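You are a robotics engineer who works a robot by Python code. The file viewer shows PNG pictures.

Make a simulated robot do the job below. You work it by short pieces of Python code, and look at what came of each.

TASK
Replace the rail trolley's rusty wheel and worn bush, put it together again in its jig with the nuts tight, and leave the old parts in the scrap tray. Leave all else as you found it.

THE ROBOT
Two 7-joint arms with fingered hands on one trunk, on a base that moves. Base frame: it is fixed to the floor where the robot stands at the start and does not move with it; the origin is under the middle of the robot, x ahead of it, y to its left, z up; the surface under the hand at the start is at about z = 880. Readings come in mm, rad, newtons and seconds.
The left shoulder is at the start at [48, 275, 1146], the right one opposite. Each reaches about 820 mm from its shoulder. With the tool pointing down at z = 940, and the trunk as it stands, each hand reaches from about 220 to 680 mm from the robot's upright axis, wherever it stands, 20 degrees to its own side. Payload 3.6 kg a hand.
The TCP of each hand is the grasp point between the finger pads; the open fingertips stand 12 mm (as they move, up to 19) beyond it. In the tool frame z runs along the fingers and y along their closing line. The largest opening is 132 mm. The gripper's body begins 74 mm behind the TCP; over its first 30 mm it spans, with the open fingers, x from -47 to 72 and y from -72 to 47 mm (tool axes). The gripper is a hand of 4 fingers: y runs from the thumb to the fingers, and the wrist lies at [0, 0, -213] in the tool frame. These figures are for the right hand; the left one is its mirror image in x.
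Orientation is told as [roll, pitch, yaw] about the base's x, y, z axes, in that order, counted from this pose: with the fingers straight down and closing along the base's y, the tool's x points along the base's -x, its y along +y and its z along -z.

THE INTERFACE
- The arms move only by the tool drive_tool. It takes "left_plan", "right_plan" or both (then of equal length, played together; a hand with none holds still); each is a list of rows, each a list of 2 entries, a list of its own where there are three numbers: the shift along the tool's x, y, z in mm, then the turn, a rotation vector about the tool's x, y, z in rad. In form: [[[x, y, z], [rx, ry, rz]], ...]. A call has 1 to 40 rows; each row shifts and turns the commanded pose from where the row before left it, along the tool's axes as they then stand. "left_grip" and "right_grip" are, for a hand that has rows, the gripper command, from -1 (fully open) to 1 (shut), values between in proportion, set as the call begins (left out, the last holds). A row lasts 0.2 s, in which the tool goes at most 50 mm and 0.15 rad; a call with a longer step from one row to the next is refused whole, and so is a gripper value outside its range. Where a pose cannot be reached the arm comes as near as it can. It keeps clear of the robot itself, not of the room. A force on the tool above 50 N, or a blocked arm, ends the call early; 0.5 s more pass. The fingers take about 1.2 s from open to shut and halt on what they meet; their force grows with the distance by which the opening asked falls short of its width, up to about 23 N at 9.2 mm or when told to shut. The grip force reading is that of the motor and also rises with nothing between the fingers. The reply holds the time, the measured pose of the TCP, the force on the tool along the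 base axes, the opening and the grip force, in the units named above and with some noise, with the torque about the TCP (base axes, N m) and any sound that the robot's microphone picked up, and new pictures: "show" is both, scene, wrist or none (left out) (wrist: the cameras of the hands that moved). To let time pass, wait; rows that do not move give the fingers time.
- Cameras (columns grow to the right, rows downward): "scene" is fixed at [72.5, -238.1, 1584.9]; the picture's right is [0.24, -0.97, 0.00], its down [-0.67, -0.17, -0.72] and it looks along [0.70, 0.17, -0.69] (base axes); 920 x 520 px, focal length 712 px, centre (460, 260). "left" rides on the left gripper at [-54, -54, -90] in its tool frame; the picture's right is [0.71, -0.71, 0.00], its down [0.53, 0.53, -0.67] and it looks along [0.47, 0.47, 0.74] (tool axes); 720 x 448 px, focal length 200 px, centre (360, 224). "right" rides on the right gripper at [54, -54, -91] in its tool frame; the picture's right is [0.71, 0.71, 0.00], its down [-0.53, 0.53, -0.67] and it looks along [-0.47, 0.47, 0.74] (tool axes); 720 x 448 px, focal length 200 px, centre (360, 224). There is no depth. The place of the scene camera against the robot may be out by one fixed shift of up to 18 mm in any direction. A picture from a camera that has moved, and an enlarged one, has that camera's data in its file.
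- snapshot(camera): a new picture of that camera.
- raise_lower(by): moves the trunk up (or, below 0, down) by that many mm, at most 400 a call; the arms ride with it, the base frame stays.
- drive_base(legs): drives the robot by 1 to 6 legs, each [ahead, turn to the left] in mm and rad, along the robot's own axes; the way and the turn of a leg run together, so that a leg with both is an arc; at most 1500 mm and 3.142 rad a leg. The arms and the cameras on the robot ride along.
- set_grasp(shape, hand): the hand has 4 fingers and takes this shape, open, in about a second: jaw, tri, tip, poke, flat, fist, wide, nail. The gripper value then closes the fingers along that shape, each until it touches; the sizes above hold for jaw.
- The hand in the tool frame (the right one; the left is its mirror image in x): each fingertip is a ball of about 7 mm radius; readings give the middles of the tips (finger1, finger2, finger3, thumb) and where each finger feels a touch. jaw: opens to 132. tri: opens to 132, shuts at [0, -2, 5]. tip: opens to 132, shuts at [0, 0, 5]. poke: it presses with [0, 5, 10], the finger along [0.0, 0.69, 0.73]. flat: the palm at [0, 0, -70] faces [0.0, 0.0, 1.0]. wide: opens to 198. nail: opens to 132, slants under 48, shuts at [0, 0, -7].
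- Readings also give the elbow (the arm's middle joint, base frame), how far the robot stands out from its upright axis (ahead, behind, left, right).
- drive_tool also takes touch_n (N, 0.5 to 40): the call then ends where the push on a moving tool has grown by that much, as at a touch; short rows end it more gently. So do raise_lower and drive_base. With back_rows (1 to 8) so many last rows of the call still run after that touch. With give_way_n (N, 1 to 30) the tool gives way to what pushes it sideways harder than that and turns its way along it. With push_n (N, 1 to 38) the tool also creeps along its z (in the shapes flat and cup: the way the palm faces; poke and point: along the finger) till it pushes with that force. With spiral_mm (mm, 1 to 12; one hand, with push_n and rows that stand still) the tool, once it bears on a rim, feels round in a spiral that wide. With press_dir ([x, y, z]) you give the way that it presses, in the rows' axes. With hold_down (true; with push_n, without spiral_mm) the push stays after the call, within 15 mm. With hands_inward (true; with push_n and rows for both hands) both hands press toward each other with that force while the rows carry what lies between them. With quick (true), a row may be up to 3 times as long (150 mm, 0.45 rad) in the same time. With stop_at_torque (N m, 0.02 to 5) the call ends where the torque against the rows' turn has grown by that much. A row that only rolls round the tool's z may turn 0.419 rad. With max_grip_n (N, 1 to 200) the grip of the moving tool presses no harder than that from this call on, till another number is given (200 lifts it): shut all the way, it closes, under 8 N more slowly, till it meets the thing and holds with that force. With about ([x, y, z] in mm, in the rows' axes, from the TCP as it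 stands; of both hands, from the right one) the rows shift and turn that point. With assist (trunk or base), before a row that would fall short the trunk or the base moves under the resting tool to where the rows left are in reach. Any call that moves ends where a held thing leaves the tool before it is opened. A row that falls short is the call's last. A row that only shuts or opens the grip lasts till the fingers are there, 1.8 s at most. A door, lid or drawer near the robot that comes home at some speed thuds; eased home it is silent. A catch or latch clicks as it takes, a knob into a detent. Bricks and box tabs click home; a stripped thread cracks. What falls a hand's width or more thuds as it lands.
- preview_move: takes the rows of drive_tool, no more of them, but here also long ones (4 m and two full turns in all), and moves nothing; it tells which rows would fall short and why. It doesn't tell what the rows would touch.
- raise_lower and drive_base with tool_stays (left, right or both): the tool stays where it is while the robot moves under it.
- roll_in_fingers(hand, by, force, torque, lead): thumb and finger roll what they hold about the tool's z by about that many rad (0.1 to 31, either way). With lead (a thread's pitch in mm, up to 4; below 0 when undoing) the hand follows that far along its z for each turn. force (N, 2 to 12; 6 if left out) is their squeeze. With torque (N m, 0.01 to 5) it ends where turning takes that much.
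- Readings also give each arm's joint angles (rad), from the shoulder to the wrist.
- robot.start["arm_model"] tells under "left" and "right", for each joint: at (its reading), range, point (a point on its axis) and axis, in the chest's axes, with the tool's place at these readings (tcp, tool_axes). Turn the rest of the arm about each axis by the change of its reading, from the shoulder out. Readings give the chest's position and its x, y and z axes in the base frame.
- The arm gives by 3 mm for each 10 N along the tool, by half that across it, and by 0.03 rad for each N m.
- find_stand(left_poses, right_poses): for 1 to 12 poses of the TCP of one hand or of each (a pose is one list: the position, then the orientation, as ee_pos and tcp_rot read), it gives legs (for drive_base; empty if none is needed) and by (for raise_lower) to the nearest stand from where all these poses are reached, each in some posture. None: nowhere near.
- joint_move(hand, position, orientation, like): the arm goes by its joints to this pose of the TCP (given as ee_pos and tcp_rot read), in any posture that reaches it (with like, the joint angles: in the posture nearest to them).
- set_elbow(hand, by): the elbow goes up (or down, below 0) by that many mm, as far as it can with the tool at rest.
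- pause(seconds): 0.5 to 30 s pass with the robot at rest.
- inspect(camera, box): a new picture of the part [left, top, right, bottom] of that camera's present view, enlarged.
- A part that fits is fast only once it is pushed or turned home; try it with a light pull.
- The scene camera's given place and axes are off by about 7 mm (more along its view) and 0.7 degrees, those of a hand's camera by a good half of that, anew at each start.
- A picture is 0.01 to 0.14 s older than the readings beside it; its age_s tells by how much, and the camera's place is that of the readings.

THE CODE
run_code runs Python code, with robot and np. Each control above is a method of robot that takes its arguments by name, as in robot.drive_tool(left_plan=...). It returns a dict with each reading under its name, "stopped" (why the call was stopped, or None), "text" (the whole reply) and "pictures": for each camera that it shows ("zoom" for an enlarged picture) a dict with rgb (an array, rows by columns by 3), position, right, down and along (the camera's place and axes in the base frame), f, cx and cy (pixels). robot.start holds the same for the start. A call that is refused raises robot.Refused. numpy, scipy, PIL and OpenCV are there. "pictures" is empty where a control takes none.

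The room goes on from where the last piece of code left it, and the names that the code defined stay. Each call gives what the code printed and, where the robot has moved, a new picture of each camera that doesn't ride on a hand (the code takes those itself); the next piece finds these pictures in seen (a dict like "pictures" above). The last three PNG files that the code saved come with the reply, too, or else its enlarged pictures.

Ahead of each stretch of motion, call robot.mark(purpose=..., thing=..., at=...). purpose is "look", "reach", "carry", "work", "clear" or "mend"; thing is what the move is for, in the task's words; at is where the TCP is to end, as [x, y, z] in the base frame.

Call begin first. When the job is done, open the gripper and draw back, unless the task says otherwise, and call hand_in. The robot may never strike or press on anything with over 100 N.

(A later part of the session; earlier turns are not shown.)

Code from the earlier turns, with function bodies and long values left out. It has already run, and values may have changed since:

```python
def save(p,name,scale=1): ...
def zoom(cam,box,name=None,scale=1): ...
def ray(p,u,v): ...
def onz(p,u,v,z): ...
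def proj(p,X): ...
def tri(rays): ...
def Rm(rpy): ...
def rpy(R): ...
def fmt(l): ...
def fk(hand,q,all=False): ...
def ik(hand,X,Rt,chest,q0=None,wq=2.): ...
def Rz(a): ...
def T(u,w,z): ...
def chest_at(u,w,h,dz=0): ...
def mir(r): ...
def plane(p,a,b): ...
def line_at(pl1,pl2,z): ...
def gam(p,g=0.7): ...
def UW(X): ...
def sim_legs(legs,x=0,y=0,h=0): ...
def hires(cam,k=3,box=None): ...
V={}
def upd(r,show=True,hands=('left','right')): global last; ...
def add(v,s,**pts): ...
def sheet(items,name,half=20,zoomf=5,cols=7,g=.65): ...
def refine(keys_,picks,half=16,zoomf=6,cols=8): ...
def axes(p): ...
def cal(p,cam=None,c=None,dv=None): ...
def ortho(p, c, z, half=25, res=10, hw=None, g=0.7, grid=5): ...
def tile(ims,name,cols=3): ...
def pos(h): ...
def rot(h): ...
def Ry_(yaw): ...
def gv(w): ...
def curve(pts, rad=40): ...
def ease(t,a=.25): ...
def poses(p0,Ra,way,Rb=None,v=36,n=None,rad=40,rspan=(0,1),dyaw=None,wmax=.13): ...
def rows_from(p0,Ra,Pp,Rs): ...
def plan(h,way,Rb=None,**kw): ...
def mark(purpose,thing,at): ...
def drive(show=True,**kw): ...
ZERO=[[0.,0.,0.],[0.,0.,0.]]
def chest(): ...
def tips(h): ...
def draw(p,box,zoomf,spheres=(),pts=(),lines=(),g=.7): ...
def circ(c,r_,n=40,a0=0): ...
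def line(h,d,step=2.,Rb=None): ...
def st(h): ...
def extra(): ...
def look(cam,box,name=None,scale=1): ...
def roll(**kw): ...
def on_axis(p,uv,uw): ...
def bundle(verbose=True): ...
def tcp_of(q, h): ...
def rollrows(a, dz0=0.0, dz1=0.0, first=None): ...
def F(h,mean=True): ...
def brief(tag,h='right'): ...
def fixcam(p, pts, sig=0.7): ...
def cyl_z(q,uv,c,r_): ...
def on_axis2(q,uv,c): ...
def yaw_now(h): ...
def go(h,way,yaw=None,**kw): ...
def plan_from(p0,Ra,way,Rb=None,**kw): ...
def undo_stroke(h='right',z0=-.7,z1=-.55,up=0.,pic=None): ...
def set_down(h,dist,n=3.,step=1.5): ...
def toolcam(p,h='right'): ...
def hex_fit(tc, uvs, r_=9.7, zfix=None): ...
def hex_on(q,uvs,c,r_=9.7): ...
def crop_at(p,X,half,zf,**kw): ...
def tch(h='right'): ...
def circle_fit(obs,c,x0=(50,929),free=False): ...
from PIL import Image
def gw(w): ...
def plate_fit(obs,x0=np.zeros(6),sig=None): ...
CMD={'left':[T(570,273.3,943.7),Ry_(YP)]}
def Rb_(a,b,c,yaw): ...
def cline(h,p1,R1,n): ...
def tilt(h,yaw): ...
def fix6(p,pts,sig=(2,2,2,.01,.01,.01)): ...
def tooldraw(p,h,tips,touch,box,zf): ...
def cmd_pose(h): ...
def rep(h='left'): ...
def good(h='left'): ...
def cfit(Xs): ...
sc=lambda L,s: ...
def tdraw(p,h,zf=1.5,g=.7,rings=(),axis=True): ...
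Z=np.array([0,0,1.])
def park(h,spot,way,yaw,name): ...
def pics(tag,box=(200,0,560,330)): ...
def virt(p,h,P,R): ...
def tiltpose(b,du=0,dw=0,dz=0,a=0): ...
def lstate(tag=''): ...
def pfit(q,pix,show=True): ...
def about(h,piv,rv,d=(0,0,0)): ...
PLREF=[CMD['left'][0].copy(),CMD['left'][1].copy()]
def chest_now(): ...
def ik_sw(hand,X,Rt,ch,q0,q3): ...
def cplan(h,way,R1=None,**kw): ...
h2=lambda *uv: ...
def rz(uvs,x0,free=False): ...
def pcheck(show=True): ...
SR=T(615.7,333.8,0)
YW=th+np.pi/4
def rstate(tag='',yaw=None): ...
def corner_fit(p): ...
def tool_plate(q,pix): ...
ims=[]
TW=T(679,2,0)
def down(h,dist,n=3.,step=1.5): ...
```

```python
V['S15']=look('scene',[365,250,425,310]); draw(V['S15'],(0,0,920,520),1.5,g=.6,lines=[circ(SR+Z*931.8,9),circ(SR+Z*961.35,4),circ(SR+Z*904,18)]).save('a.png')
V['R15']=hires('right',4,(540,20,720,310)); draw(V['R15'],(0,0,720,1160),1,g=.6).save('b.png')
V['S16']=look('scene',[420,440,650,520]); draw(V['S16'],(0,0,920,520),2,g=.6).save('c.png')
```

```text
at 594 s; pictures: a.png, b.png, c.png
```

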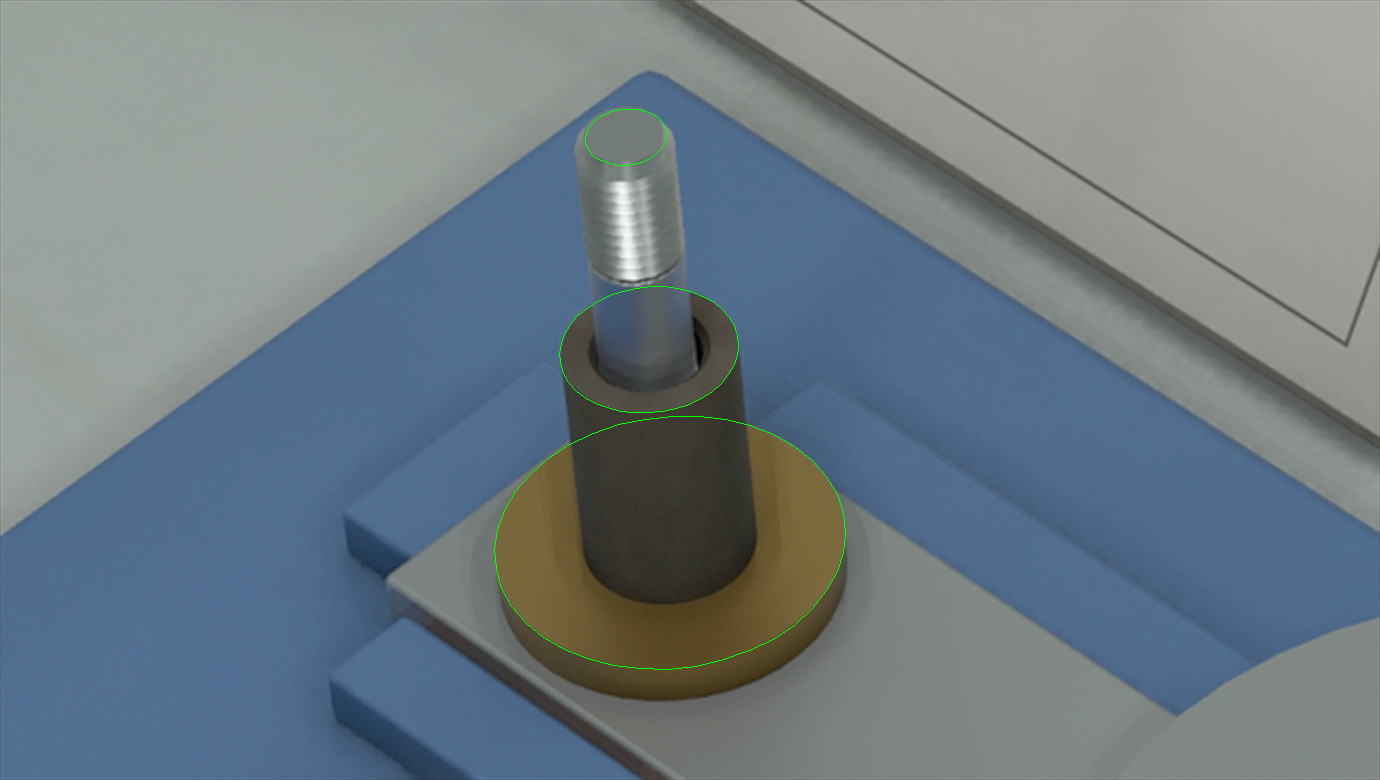

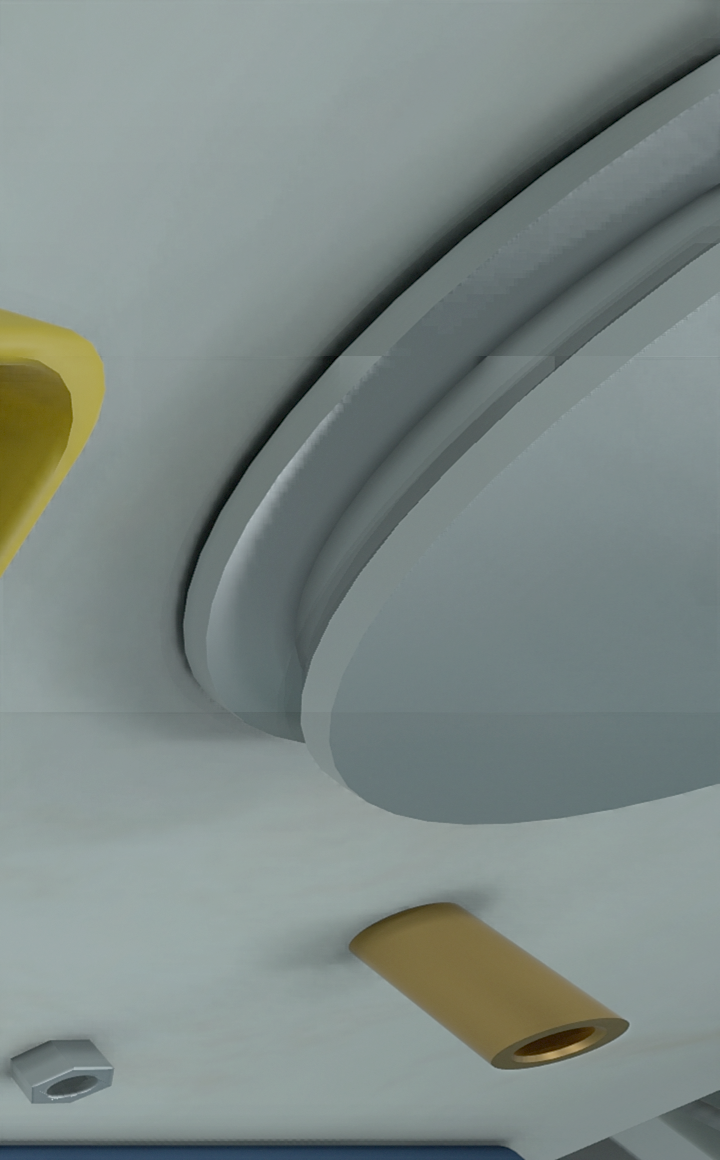

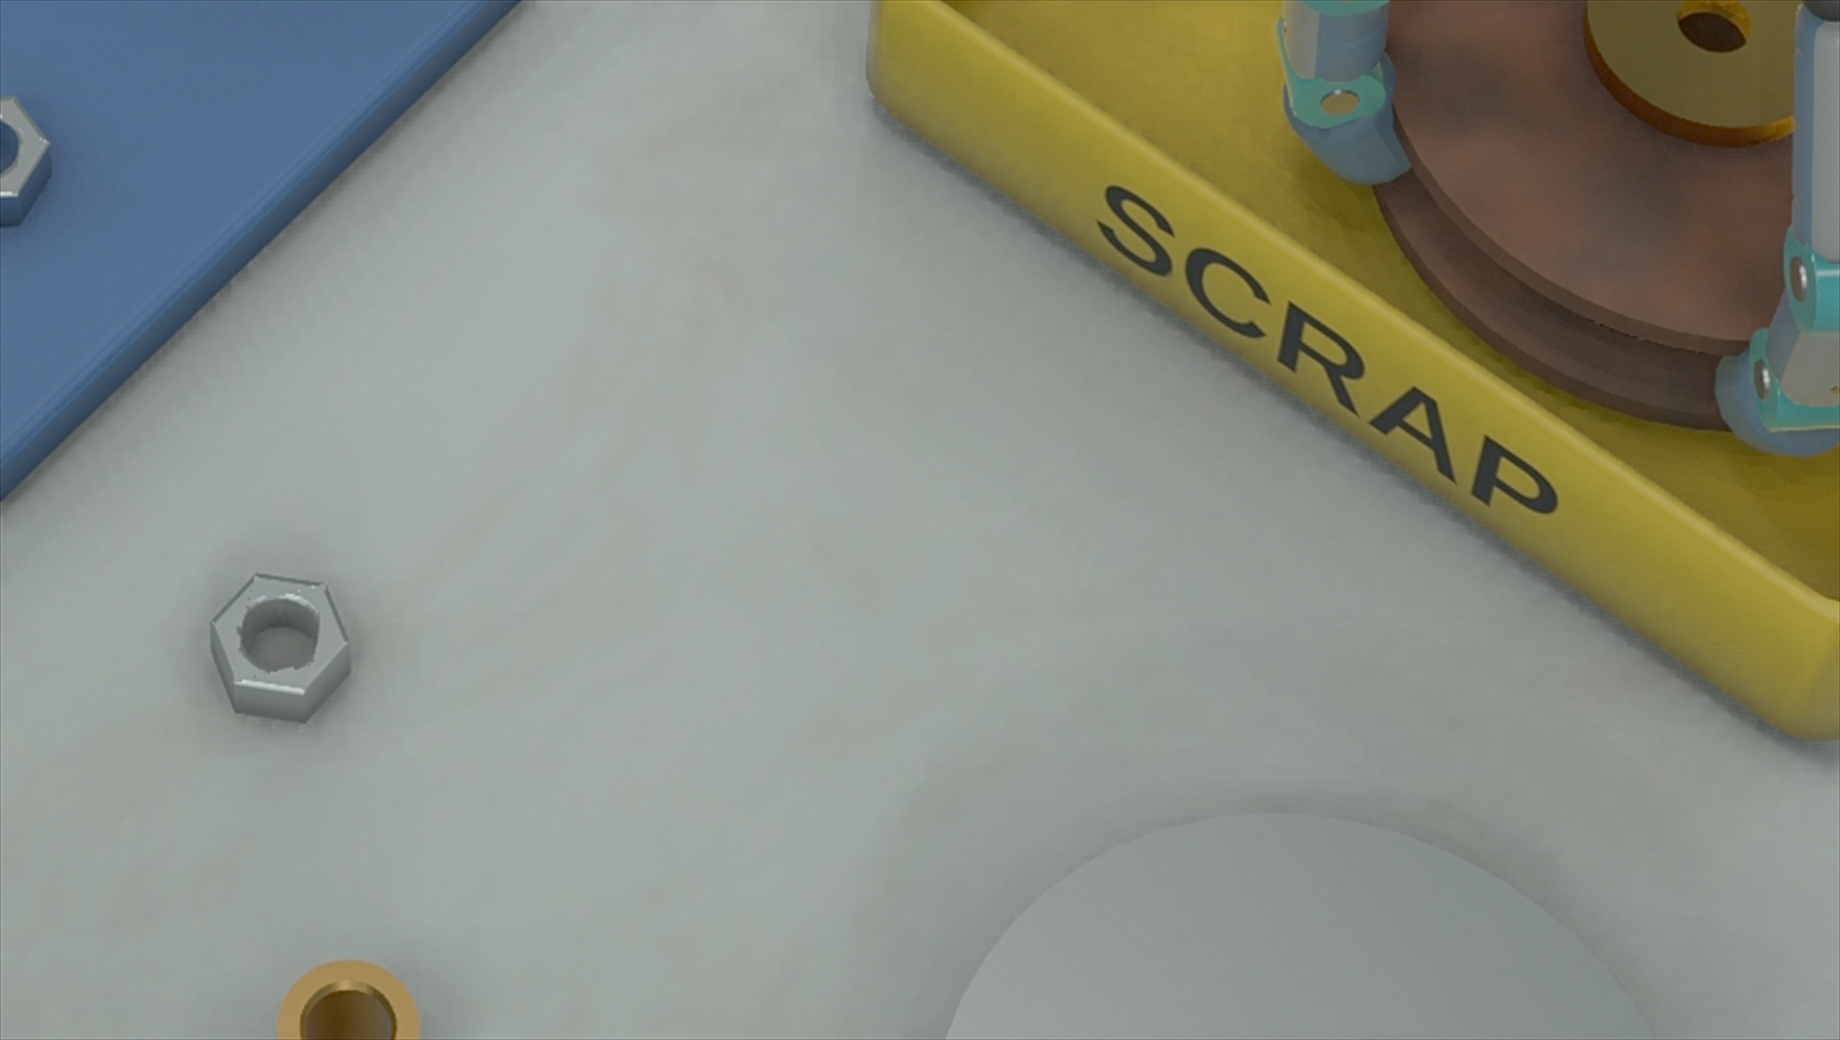

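```python
qs=cal(V['S16'])
Xb,e=tri([ray(qs,349/2,1022/2),ray(cal(V['R15']),562,1042),ray(cal(V['R7']),1063/.8,304/.8)]); print('new bush top',UW(Xb),e, UW(onz(qs,349/2,1022/2,908.6)))
for z in (905.5,):
    c,r_,res=cfit(np.array([onz(qs,u_/2,v_/2,z) for u_,v_ in [(945,1038),(1270,813),(1655,1038),(1050,888),(1500,885)]])); print('new wheel',UW(c),r_,res)
    c,r_,res=cfit(np.array([onz(cal(V['R15']),u_,v_,z) for u_,v_ in [(330,730),(470,825),(718,785),(718,292),(480,490),(380,620),(380,803)]])); print('new wheel R',UW(c),r_,res)
P=CMD['right'][0].copy()
mark('clear','rusty wheel',P+Z*40)
drive(False,right_plan=[ZERO]*2+cplan('right',[P+Z*40],n=4),right_grip=gv(108)); rstate(yaw=YW)
mark('reach','worn bush',SR+Z*930)
drive(False,right_plan=cplan('right',[T(672,40,990),T(622,300,995),SR+Z*978],n=14,rad=45),right_grip=gv(44)); rstate(yaw=YW)
V['R17']=look('right',[300,150,420,250]); draw(V['R17'],(0,0,720,448),1.6,g=.6,lines=[circ(SR+Z*931.8,9),circ(SR+Z*961.35,4),circ(SR+Z*904,18)]).save('a.png')
print(UW(tcp_of(cal(V['R17']),'right')[0])); pcheck()
```

```text
new bush top [438.859  51.202 907.366] [1.0019128118810479, 0.6023040119672235, 0.42526336543667603] [438.722  51.826 908.6  ]
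new wheel [504.081 -49.482 905.5  ] 47.73698590109234 [-0.08  0.26  0.2   0.02 -0.4 ]
new wheel R [508.096 -51.841 905.5  ] 47.970075179199284 [ 0.3   0.23 -0.05 -0.12  0.4  -0.47 -0.3 ]
 t 597.1 uwz [678.6   1.7 940.7] cmd [679.3   1.4 940.7] tilt [0.003 0.004 0.002] F [ 0.1 -0.5  1. ] M [-0.02  0.02  0.  ] w 108.4 gf 0.2 j7 1.728 
     [[61.7, 0.3, 4.9], [0.2, 61.2, 4.5], [-61.0, -0.2, 5.5], [0.1, -60.7, 5.2]] None
 t 600.4 uwz [615.3 334.6 979. ] cmd [615.7 333.8 978. ] tilt [0.003 0.004 0.002] F [-0.3  1.  -0.4] M [ 0.   -0.01  0.04] w 44.2 gf 0.1 j7 1.993 
     [[28.4, 0.1, 5.6], [-0.2, 28.4, 4.9], [-27.6, 0.3, 5.1], [-0.4, -27.9, 5.4]] None
[615.739 334.988 979.219]
plate in hand (1079, [980, 844, 718], 'washer x', 565, 883, 'y', 247)
at 600 s; pictures: scene, a.png
```

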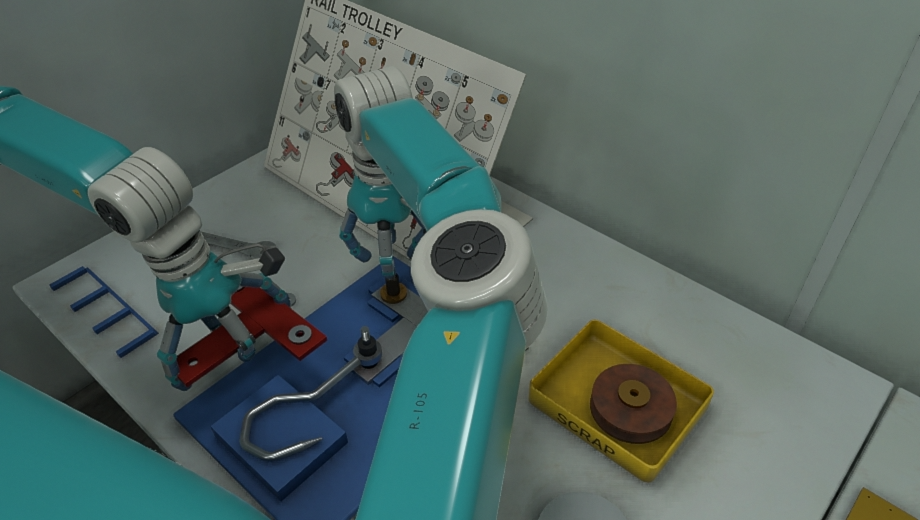

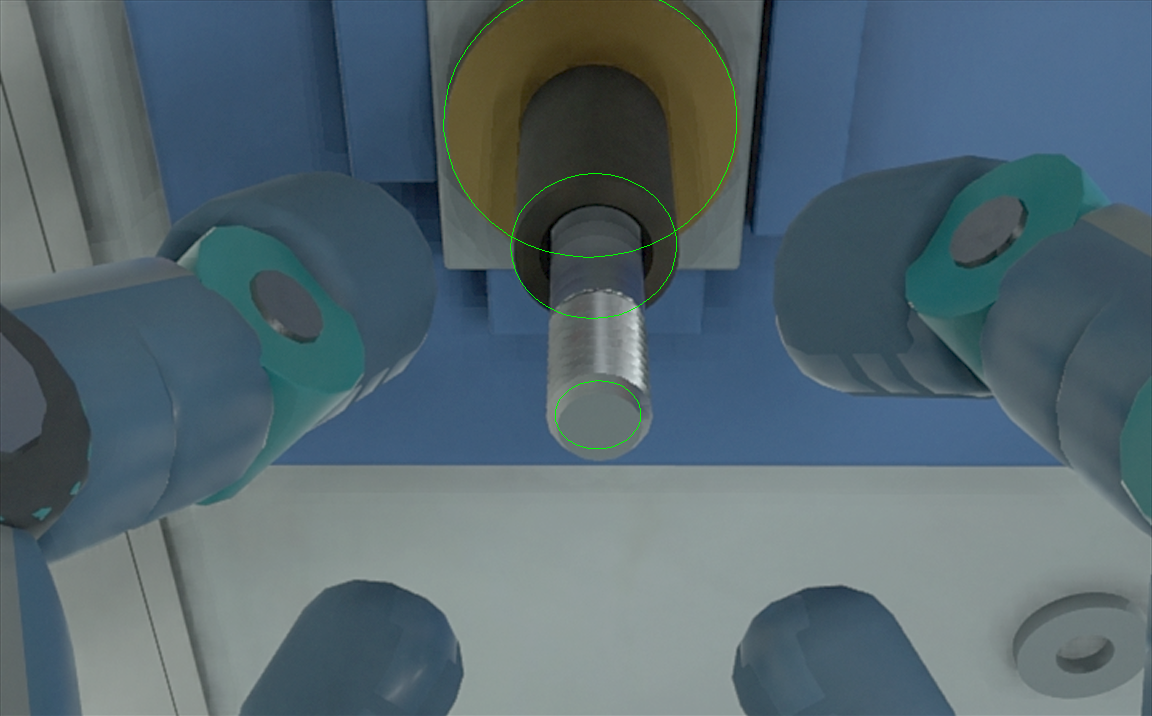

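```python
CMD['right'][0]=CMD['right'][0]+T(0,0.6,0.8)
mark('reach','worn bush',SR+Z*930)
drive(False,right_plan=cplan('right',[SR+Z*930],n=4)); rstate(yaw=YW)
drive(False,right_plan=[ZERO]*2,right_grip=gv(6),max_grip_n=12); rstate(yaw=YW)
mark('carry','worn bush',SR+Z*1000)
if len(tch('right'))>=3:
    drive(False,right_plan=cplan('right',[SR+Z*955],n=4),touch_n=6); rstate(yaw=YW)
V['R18']=look('right',[300,150,420,250]); tdraw(V['R18'],'right',1.6,rings=[(-1.8,9),(26,9)]).save('a.png')
V['S18']=look('scene',[350,225,430,305]); draw(V['S18'],(0,0,920,520),1.2,g=.6).save('b.png')
```

```text
t 601.7 uwz [616.4 335.1 930.4] cmd [615.7 333.8 930. ] tilt [0.003 0.004 0.002] F [ 0.7 -0.2 -0.6] M [-0.03 -0.01 -0.02] w 44.2 gf 0.1 j7 2.009 
     [[28.4, 0.1, 5.6], [-0.2, 28.4, 4.9], [-27.6, 0.3, 5.1], [-0.4, -27.9, 5.4]] None
 t 603.2 uwz [616.3 335.2 930.7] cmd [615.7 333.8 930. ] tilt [0.003 0.004 0.002] F [-0.1  0.1  0.1] M [ 0.02 -0.01 -0.01] w 16.9 gf 11.8 j7 2.009 
     [[12.8, -0.1, 3.9], [-0.6, 12.2, 4.0], [-11.7, 0.3, 3.5], [-0.5, -11.8, 4.5]] [[9.2, -1.3, 4.0], [0.6, 9.2, 3.9], [-8.3, 1.5, 5.5], [-0.7, -8.2, 3.7]]
 t 604.8 uwz [616.4 335.1 954.3] cmd [615.7 333.8 955. ] tilt [0.003 0.004 0.002] F [0.2 0.7 0. ] M [ 0.   -0.01 -0.02] w 16.9 gf 12.1 j7 2.004 
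     [[12.8, -0.1, 3.9], [-0.6, 12.2, 4.0], [-11.7, 0.3, 3.5], [-0.5, -11.8, 4.5]] [[9.3, -0.9, 4.3], [1.1, 9.4, 3.3], [-8.4, 0.1, 3.3], [-0.9, -7.9, 3.7]]
at 605 s; pictures: scene, a.png, b.png
```

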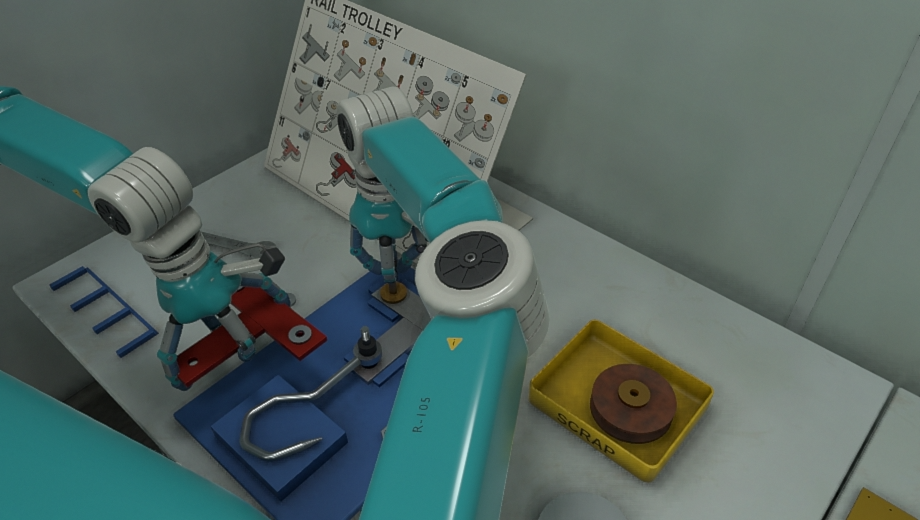

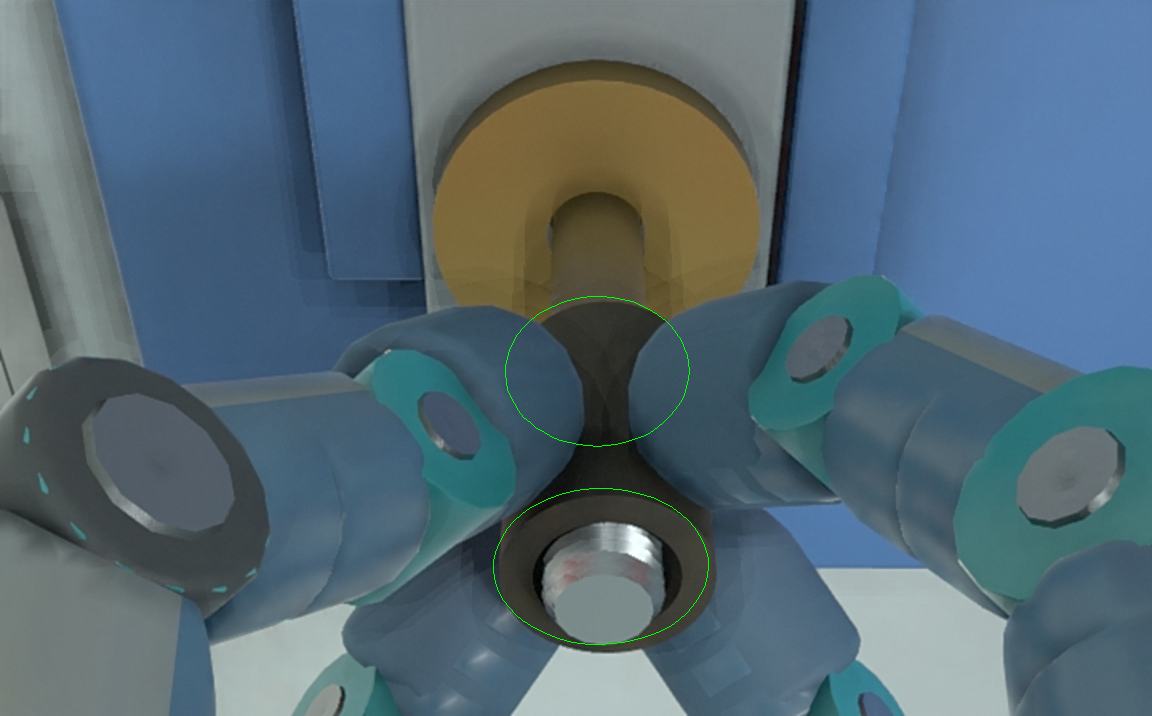

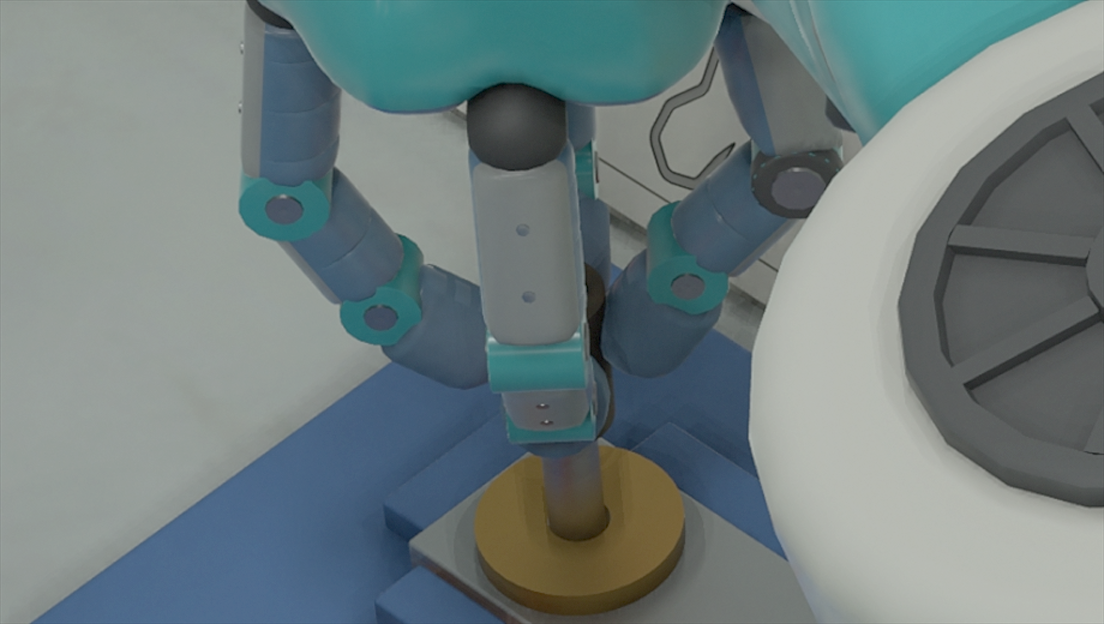

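```python
TB=T(642,71,0)
mark('carry','worn bush',TB+Z*912)
drive(False,right_plan=cplan('right',[SR+Z*1003,T(640,110,1000),TB+Z*960,TB+Z*926],n=16,rad=16)); rstate(yaw=YW)
V['R19']=hires('right',3,(200,0,520,300)); draw(V['R19'],(0,0,960,900),1,g=.6).save('a.png')
V['S19']=look('scene',[510,330,670,450]); draw(V['S19'],(0,0,920,520),1.5,g=.6).save('b.png')
```

```text
t 608.5 uwz [642.7  70.7 924.7] cmd [642.  71. 926.] tilt [0.003 0.004 0.002] F [ 1.5  0.5 -0.5] M [-0.01 -0.02  0.03] w 16.6 gf 12.0 j7 1.948 
     [[12.8, -0.1, 3.9], [-0.6, 12.2, 4.0], [-11.7, 0.3, 3.5], [-0.5, -11.8, 4.5]] [[8.7, -0.4, 4.1], [1.6, 9.1, 4.1], [-8.9, 0.6, 4.2], [-1.0, -8.0, 4.2]]
at 608 s; pictures: scene, a.png, b.png
```

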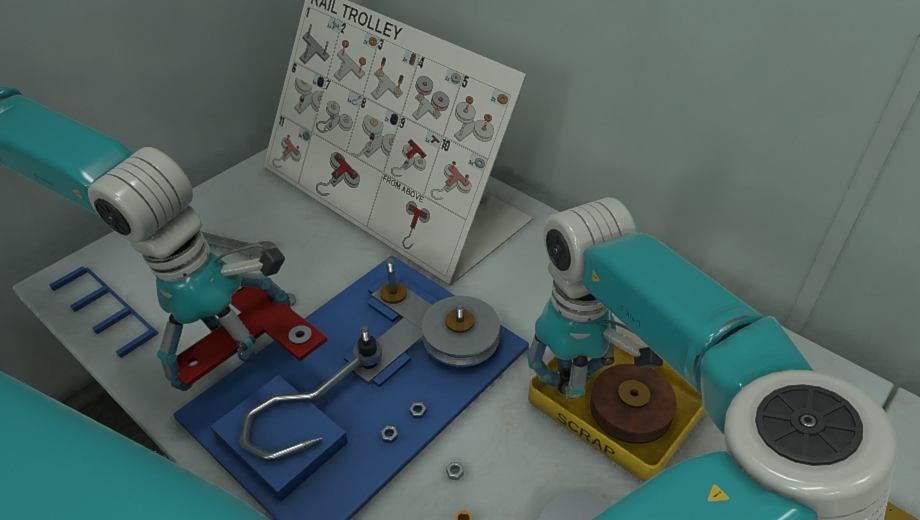

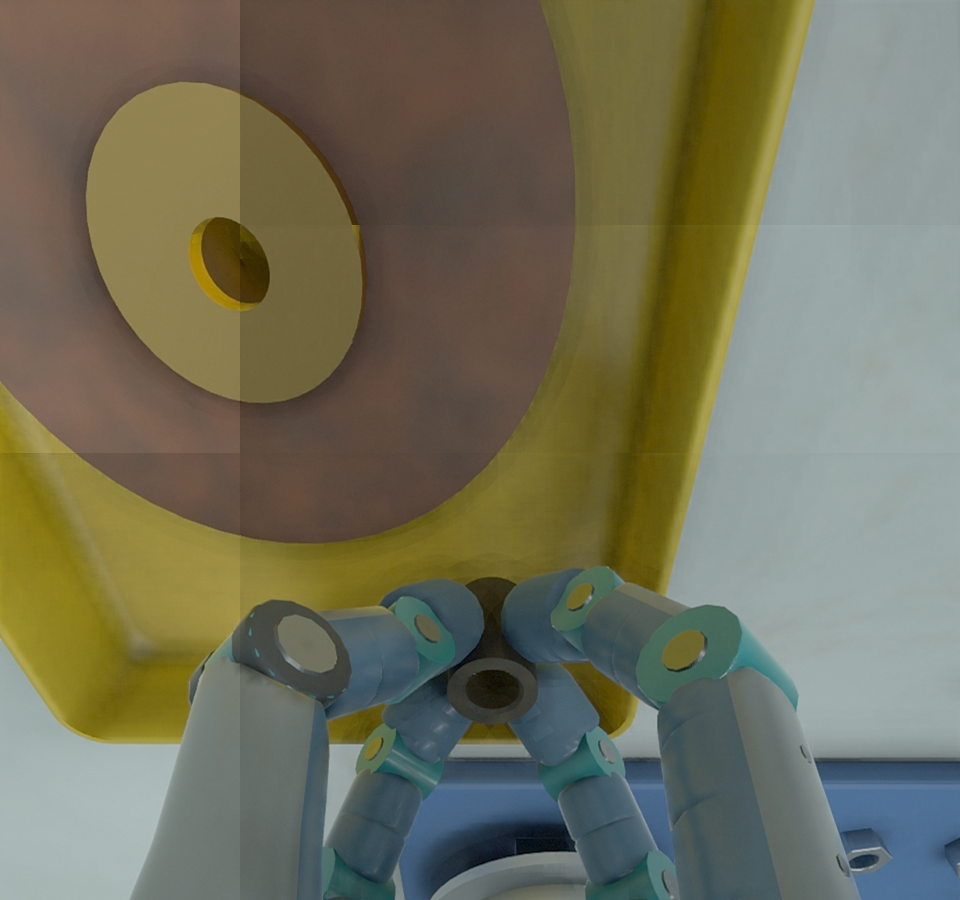

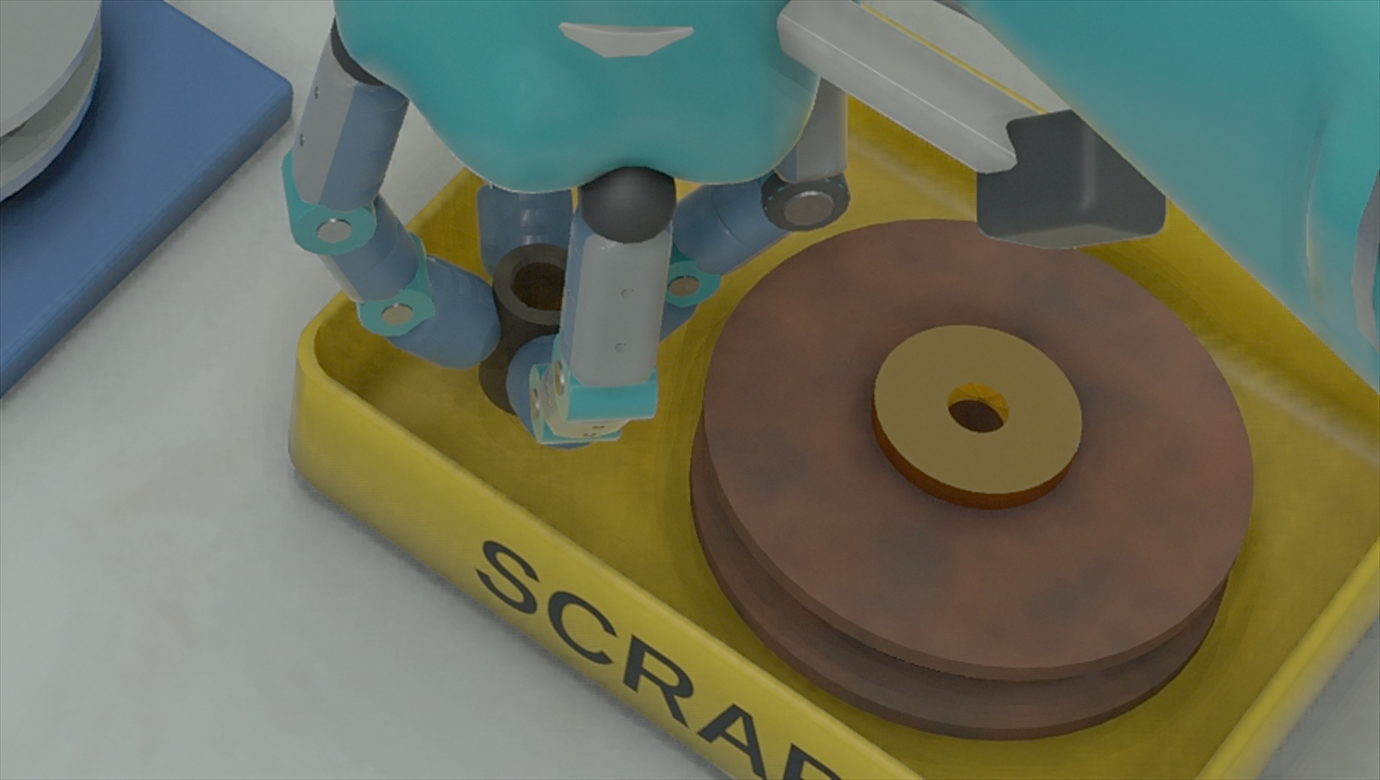

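```python
down('right',15.5,3,step=3.); rstate(yaw=YW)
P=CMD['right'][0].copy()
mark('clear','worn bush',P+Z*35)
drive(False,right_plan=[ZERO]*2+cplan('right',[P+Z*35],n=4),right_grip=gv(28)); rstate(yaw=YW)
V['R20']=hires('right',3,(200,0,520,300)); draw(V['R20'],(0,0,960,900),1,g=.6).save('a.png')
NB=T(438.8,51.5,0)
P,R=CMD['right']
for yw in (YW,):
    rows=plan_from(P,R,[T(600,65,965),NB+Z*955,NB+Z*906],Ry_(yw),n=14); print(robot.preview_move(right_plan=rows)['text'])
pcheck()
```

```text
t 610.2 uwz [642.7  71.4 909.4] cmd [642.   71.  910.5] tilt [0.003 0.004 0.002] F [-0.   0.1  0.3] M [0.01 0.02 0.  ] w 16.6 gf 11.8 j7 1.953 
     [[12.8, -0.1, 3.9], [-0.6, 12.2, 4.0], [-11.7, 0.3, 3.5], [-0.5, -11.8, 4.5]] [[9.4, -1.0, 3.6], [0.4, 9.3, 3.7], [-9.1, 0.6, 3.8], [-1.0, -7.6, 3.8]]
 t 612.5 uwz [641.7  71.8 944.6] cmd [642.   71.  945.5] tilt [0.003 0.004 0.002] F [ 0.7  0.  -0.4] M [ 0.    0.04 -0.02] w 29.0 gf 0.1 j7 1.946 
     [[20.6, 0.0, 5.2], [0.2, 20.9, 4.4], [-19.8, -0.6, 4.9], [-0.2, -20.1, 5.5]] None
every row is in reach
right fingertips at the last pose, as now bent (base frame): [[391.0, -170.0, 900.0], [405.0, -144.0, 900.0], [430.0, -158.0, 900.0], [416.0, -183.0, 900.0]]
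plate in hand (1077, [981, 845, 717], 'washer x', 566, 883, 'y', 248)
at 612 s; pictures: scene, a.png
```

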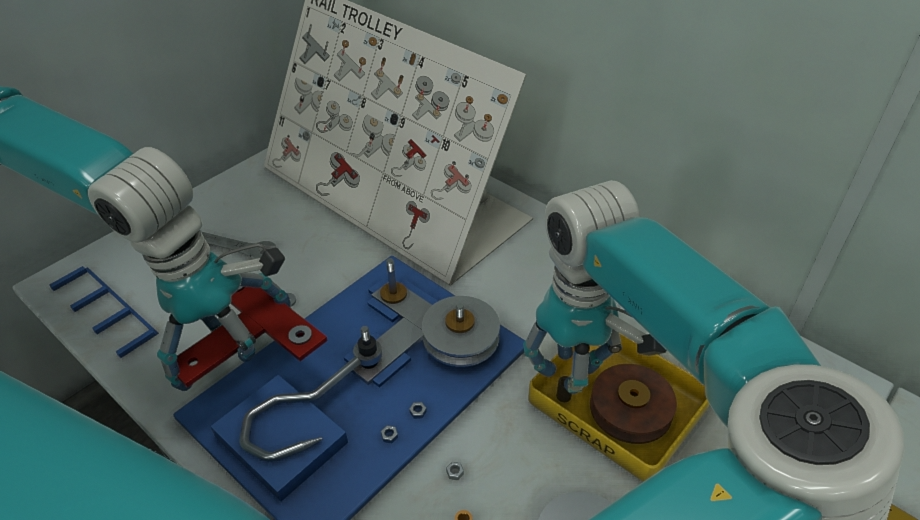

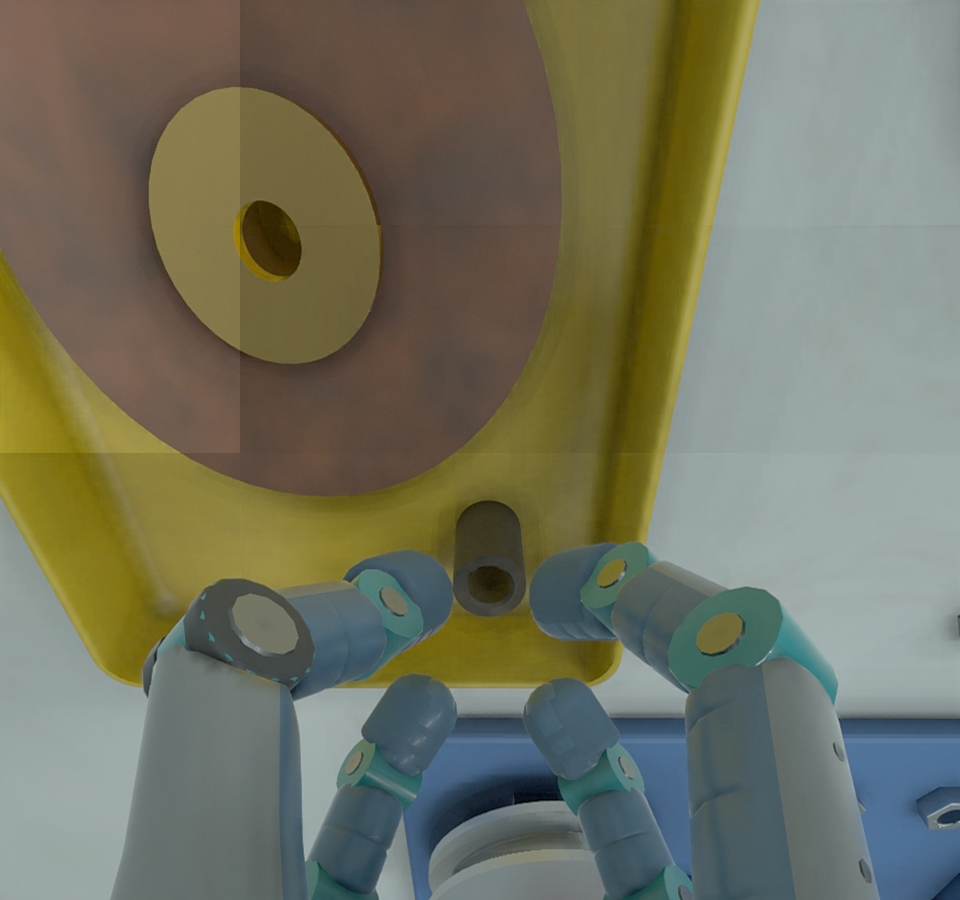

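```python
mark('reach','new bush',NB+Z*905)
drive(False,right_plan=cplan('right',[T(560,62,960),NB+Z*955,NB+Z*930],n=10,rad=25),right_grip=gv(42)); rstate(yaw=YW)
V['R21']=look('right',[300,150,420,250]); draw(V['R21'],(0,0,720,448),1.6,g=.6,lines=[circ(NB+Z*908.6,9),circ(NB+Z*880.7,9)]).save('a.png')
print(UW(tcp_of(cal(V['R21']),'right')[0]))
V['R21w']=hires('right',2); draw(V['R21w'],(0,0,1440,896),1,g=.6,lines=[circ(T(504.1,-49.5,905.5),48)]).save('b.png')
```

```text
t 615.1 uwz [440.3  51.3 927.6] cmd [438.8  51.5 930. ] tilt [ 0.003  0.001 -0.   ] F [-0.5  0.4 -0.3] M [-0.03 -0.04  0.  ] w 43.1 gf 0.1 j7 2.592 
     [[27.9, 0.0, 5.1], [0.0, 27.9, 5.7], [-28.7, 0.0, 4.9], [-0.8, -28.1, 5.1]] None
[439.218  52.417 929.135]
at 615 s; pictures: scene, a.png, b.png
```

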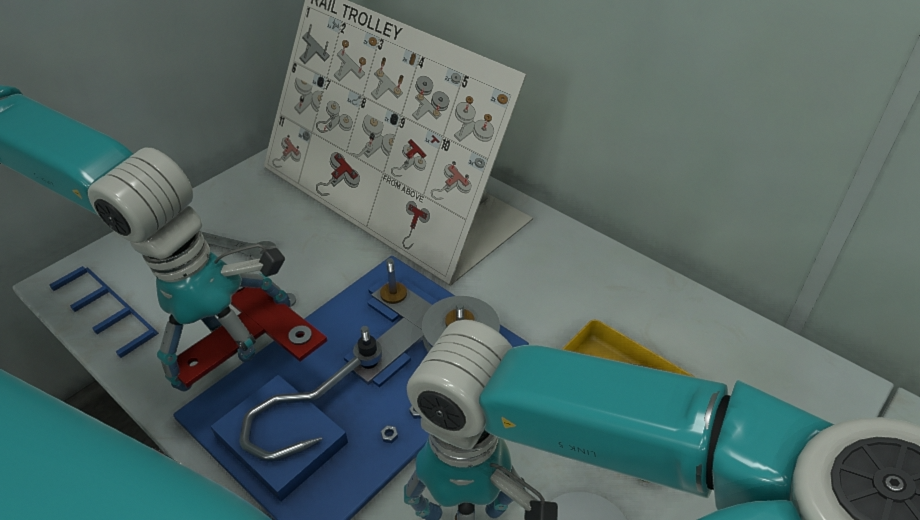

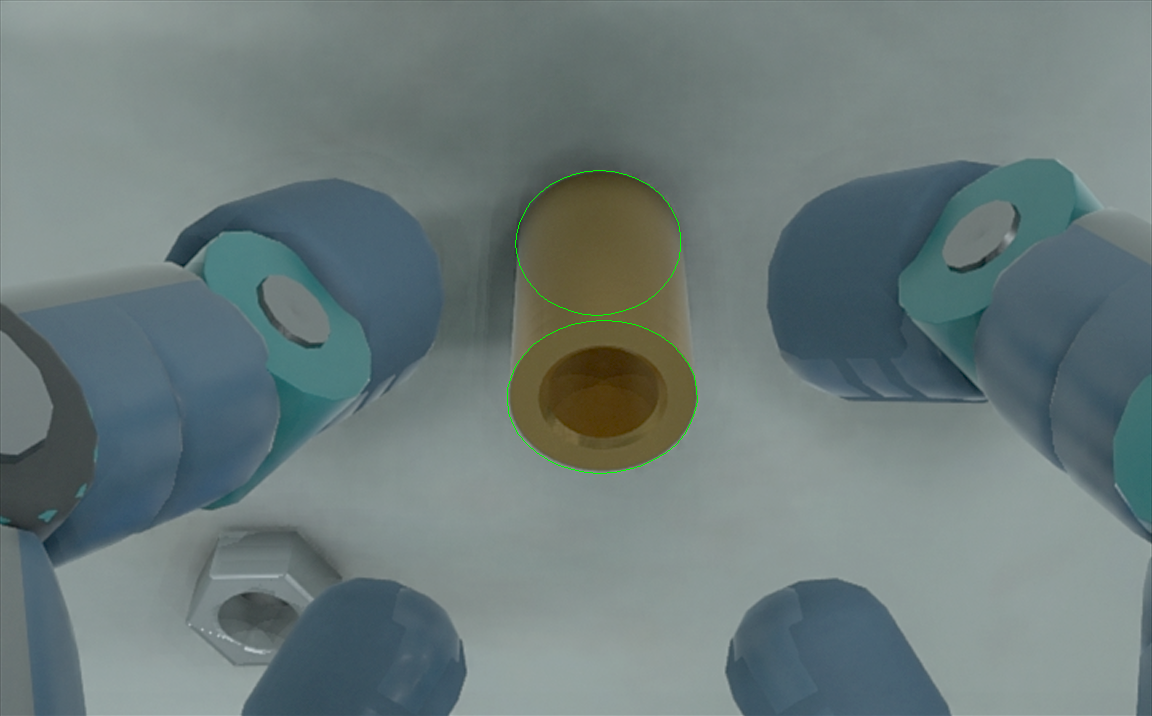

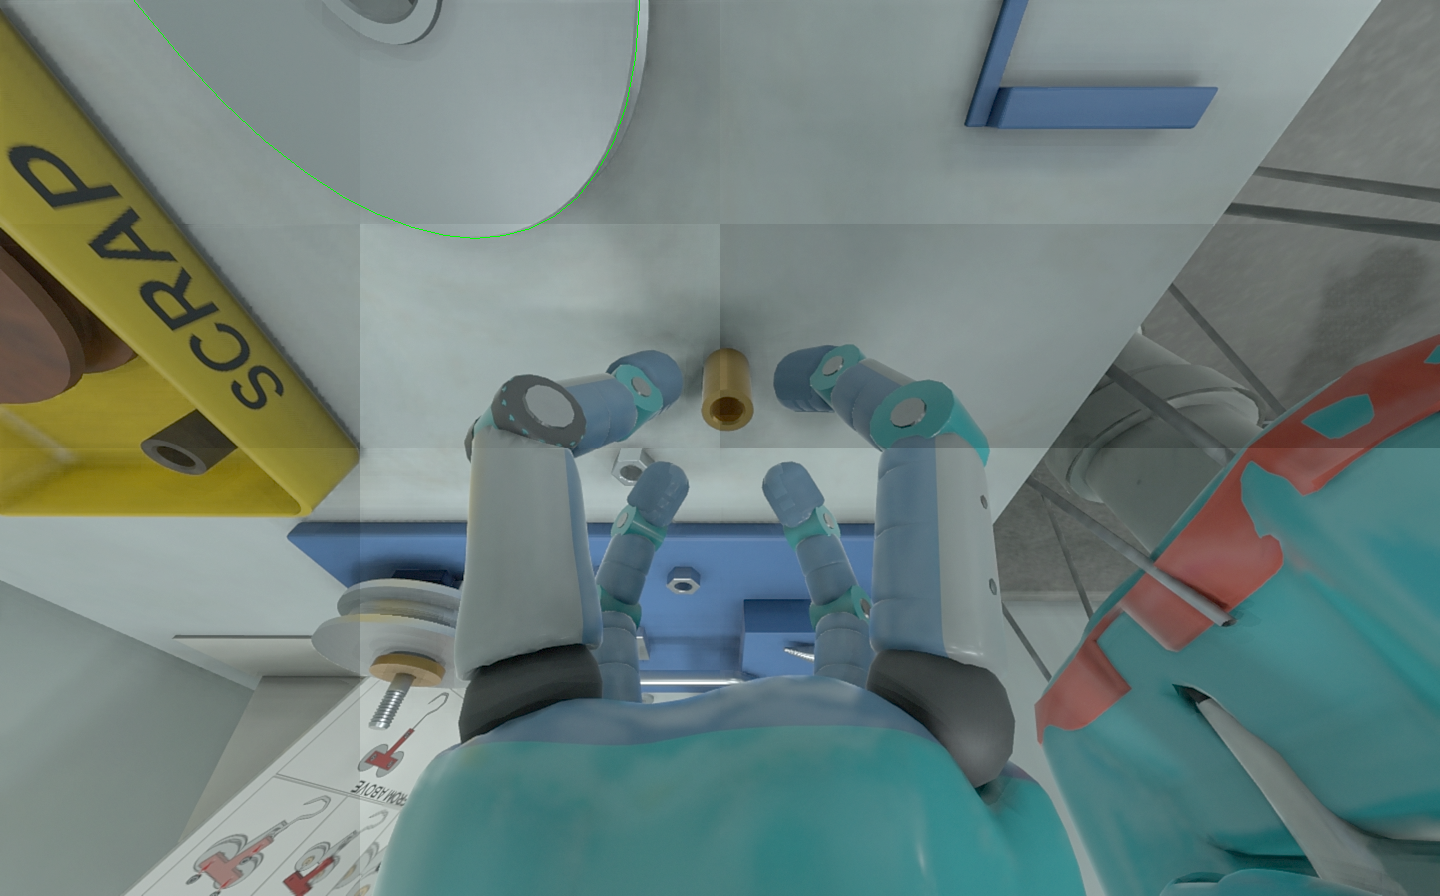

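```python
CMD['right'][0]=CMD['right'][0]+T(0.5,0.6,-0.9)
drive(False,right_plan=cplan('right',[NB+Z*904.5],n=3))
drive(False,right_plan=[ZERO]*2,right_grip=gv(6),max_grip_n=13); rstate(yaw=YW)
V['R22']=look('right',[300,150,420,250]); tdraw(V['R22'],'right',1.4,rings=[(-4,9),(23.8,9)]).save('a.png')
if len(tch('right'))>=3:
    mark('carry','new bush',SR+Z*928)
    drive(False,right_plan=cplan('right',[NB+Z*975,T(560,240,1015),SR+Z*1012,SR+Z*990],n=17,rad=35)); rstate(yaw=YW)
    V['R23']=look('right',[300,150,420,250]); tdraw(V['R23'],'right',1.6,rings=[(-4,9),(23.8,9)]).save('b.png')
    V['S23']=look('scene',[350,205,430,305]); draw(V['S23'],(0,0,920,520),1.6,g=.6).save('c.png')
pcheck()
```

```text
t 617.9 uwz [438.9  51.3 904.6] cmd [438.8  51.5 904.5] tilt [ 0.004 -0.    -0.   ] F [ 0.  -0.   0.1] M [0.02 0.01 0.02] w 16.1 gf 8.9 j7 2.616 
     [[12.2, -0.8, 4.5], [-0.1, 12.9, 3.6], [-13.1, -0.1, 5.0], [-0.2, -13.2, 4.3]] [[7.4, -0.8, 3.8], [-0.7, 8.7, 4.1], [-9.4, 0.1, 4.4], [-0.2, -9.1, 3.6]]
 t 621.8 uwz [615.4 333.7 991.3] cmd [615.7 333.8 990. ] tilt [0.001 0.003 0.002] F [ 0.1 -0.3 -0.8] M [-0.03 -0.01 -0.05] w 15.3 gf 9.5 j7 1.997 
     [[12.2, -0.8, 4.5], [0.0, 13.3, 5.7], [-13.1, -0.1, 5.0], [-0.2, -13.2, 4.3]] [[7.6, 0.1, 4.0], [-0.3, 8.0, 5.0], [-8.8, -0.2, 4.3], [-0.2, -7.8, 3.7]]
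plate in hand (1076, [980, 845, 717], 'washer x', 566, 882, 'y', 248)
at 622 s; pictures: scene, a.png, b.png, c.png
```

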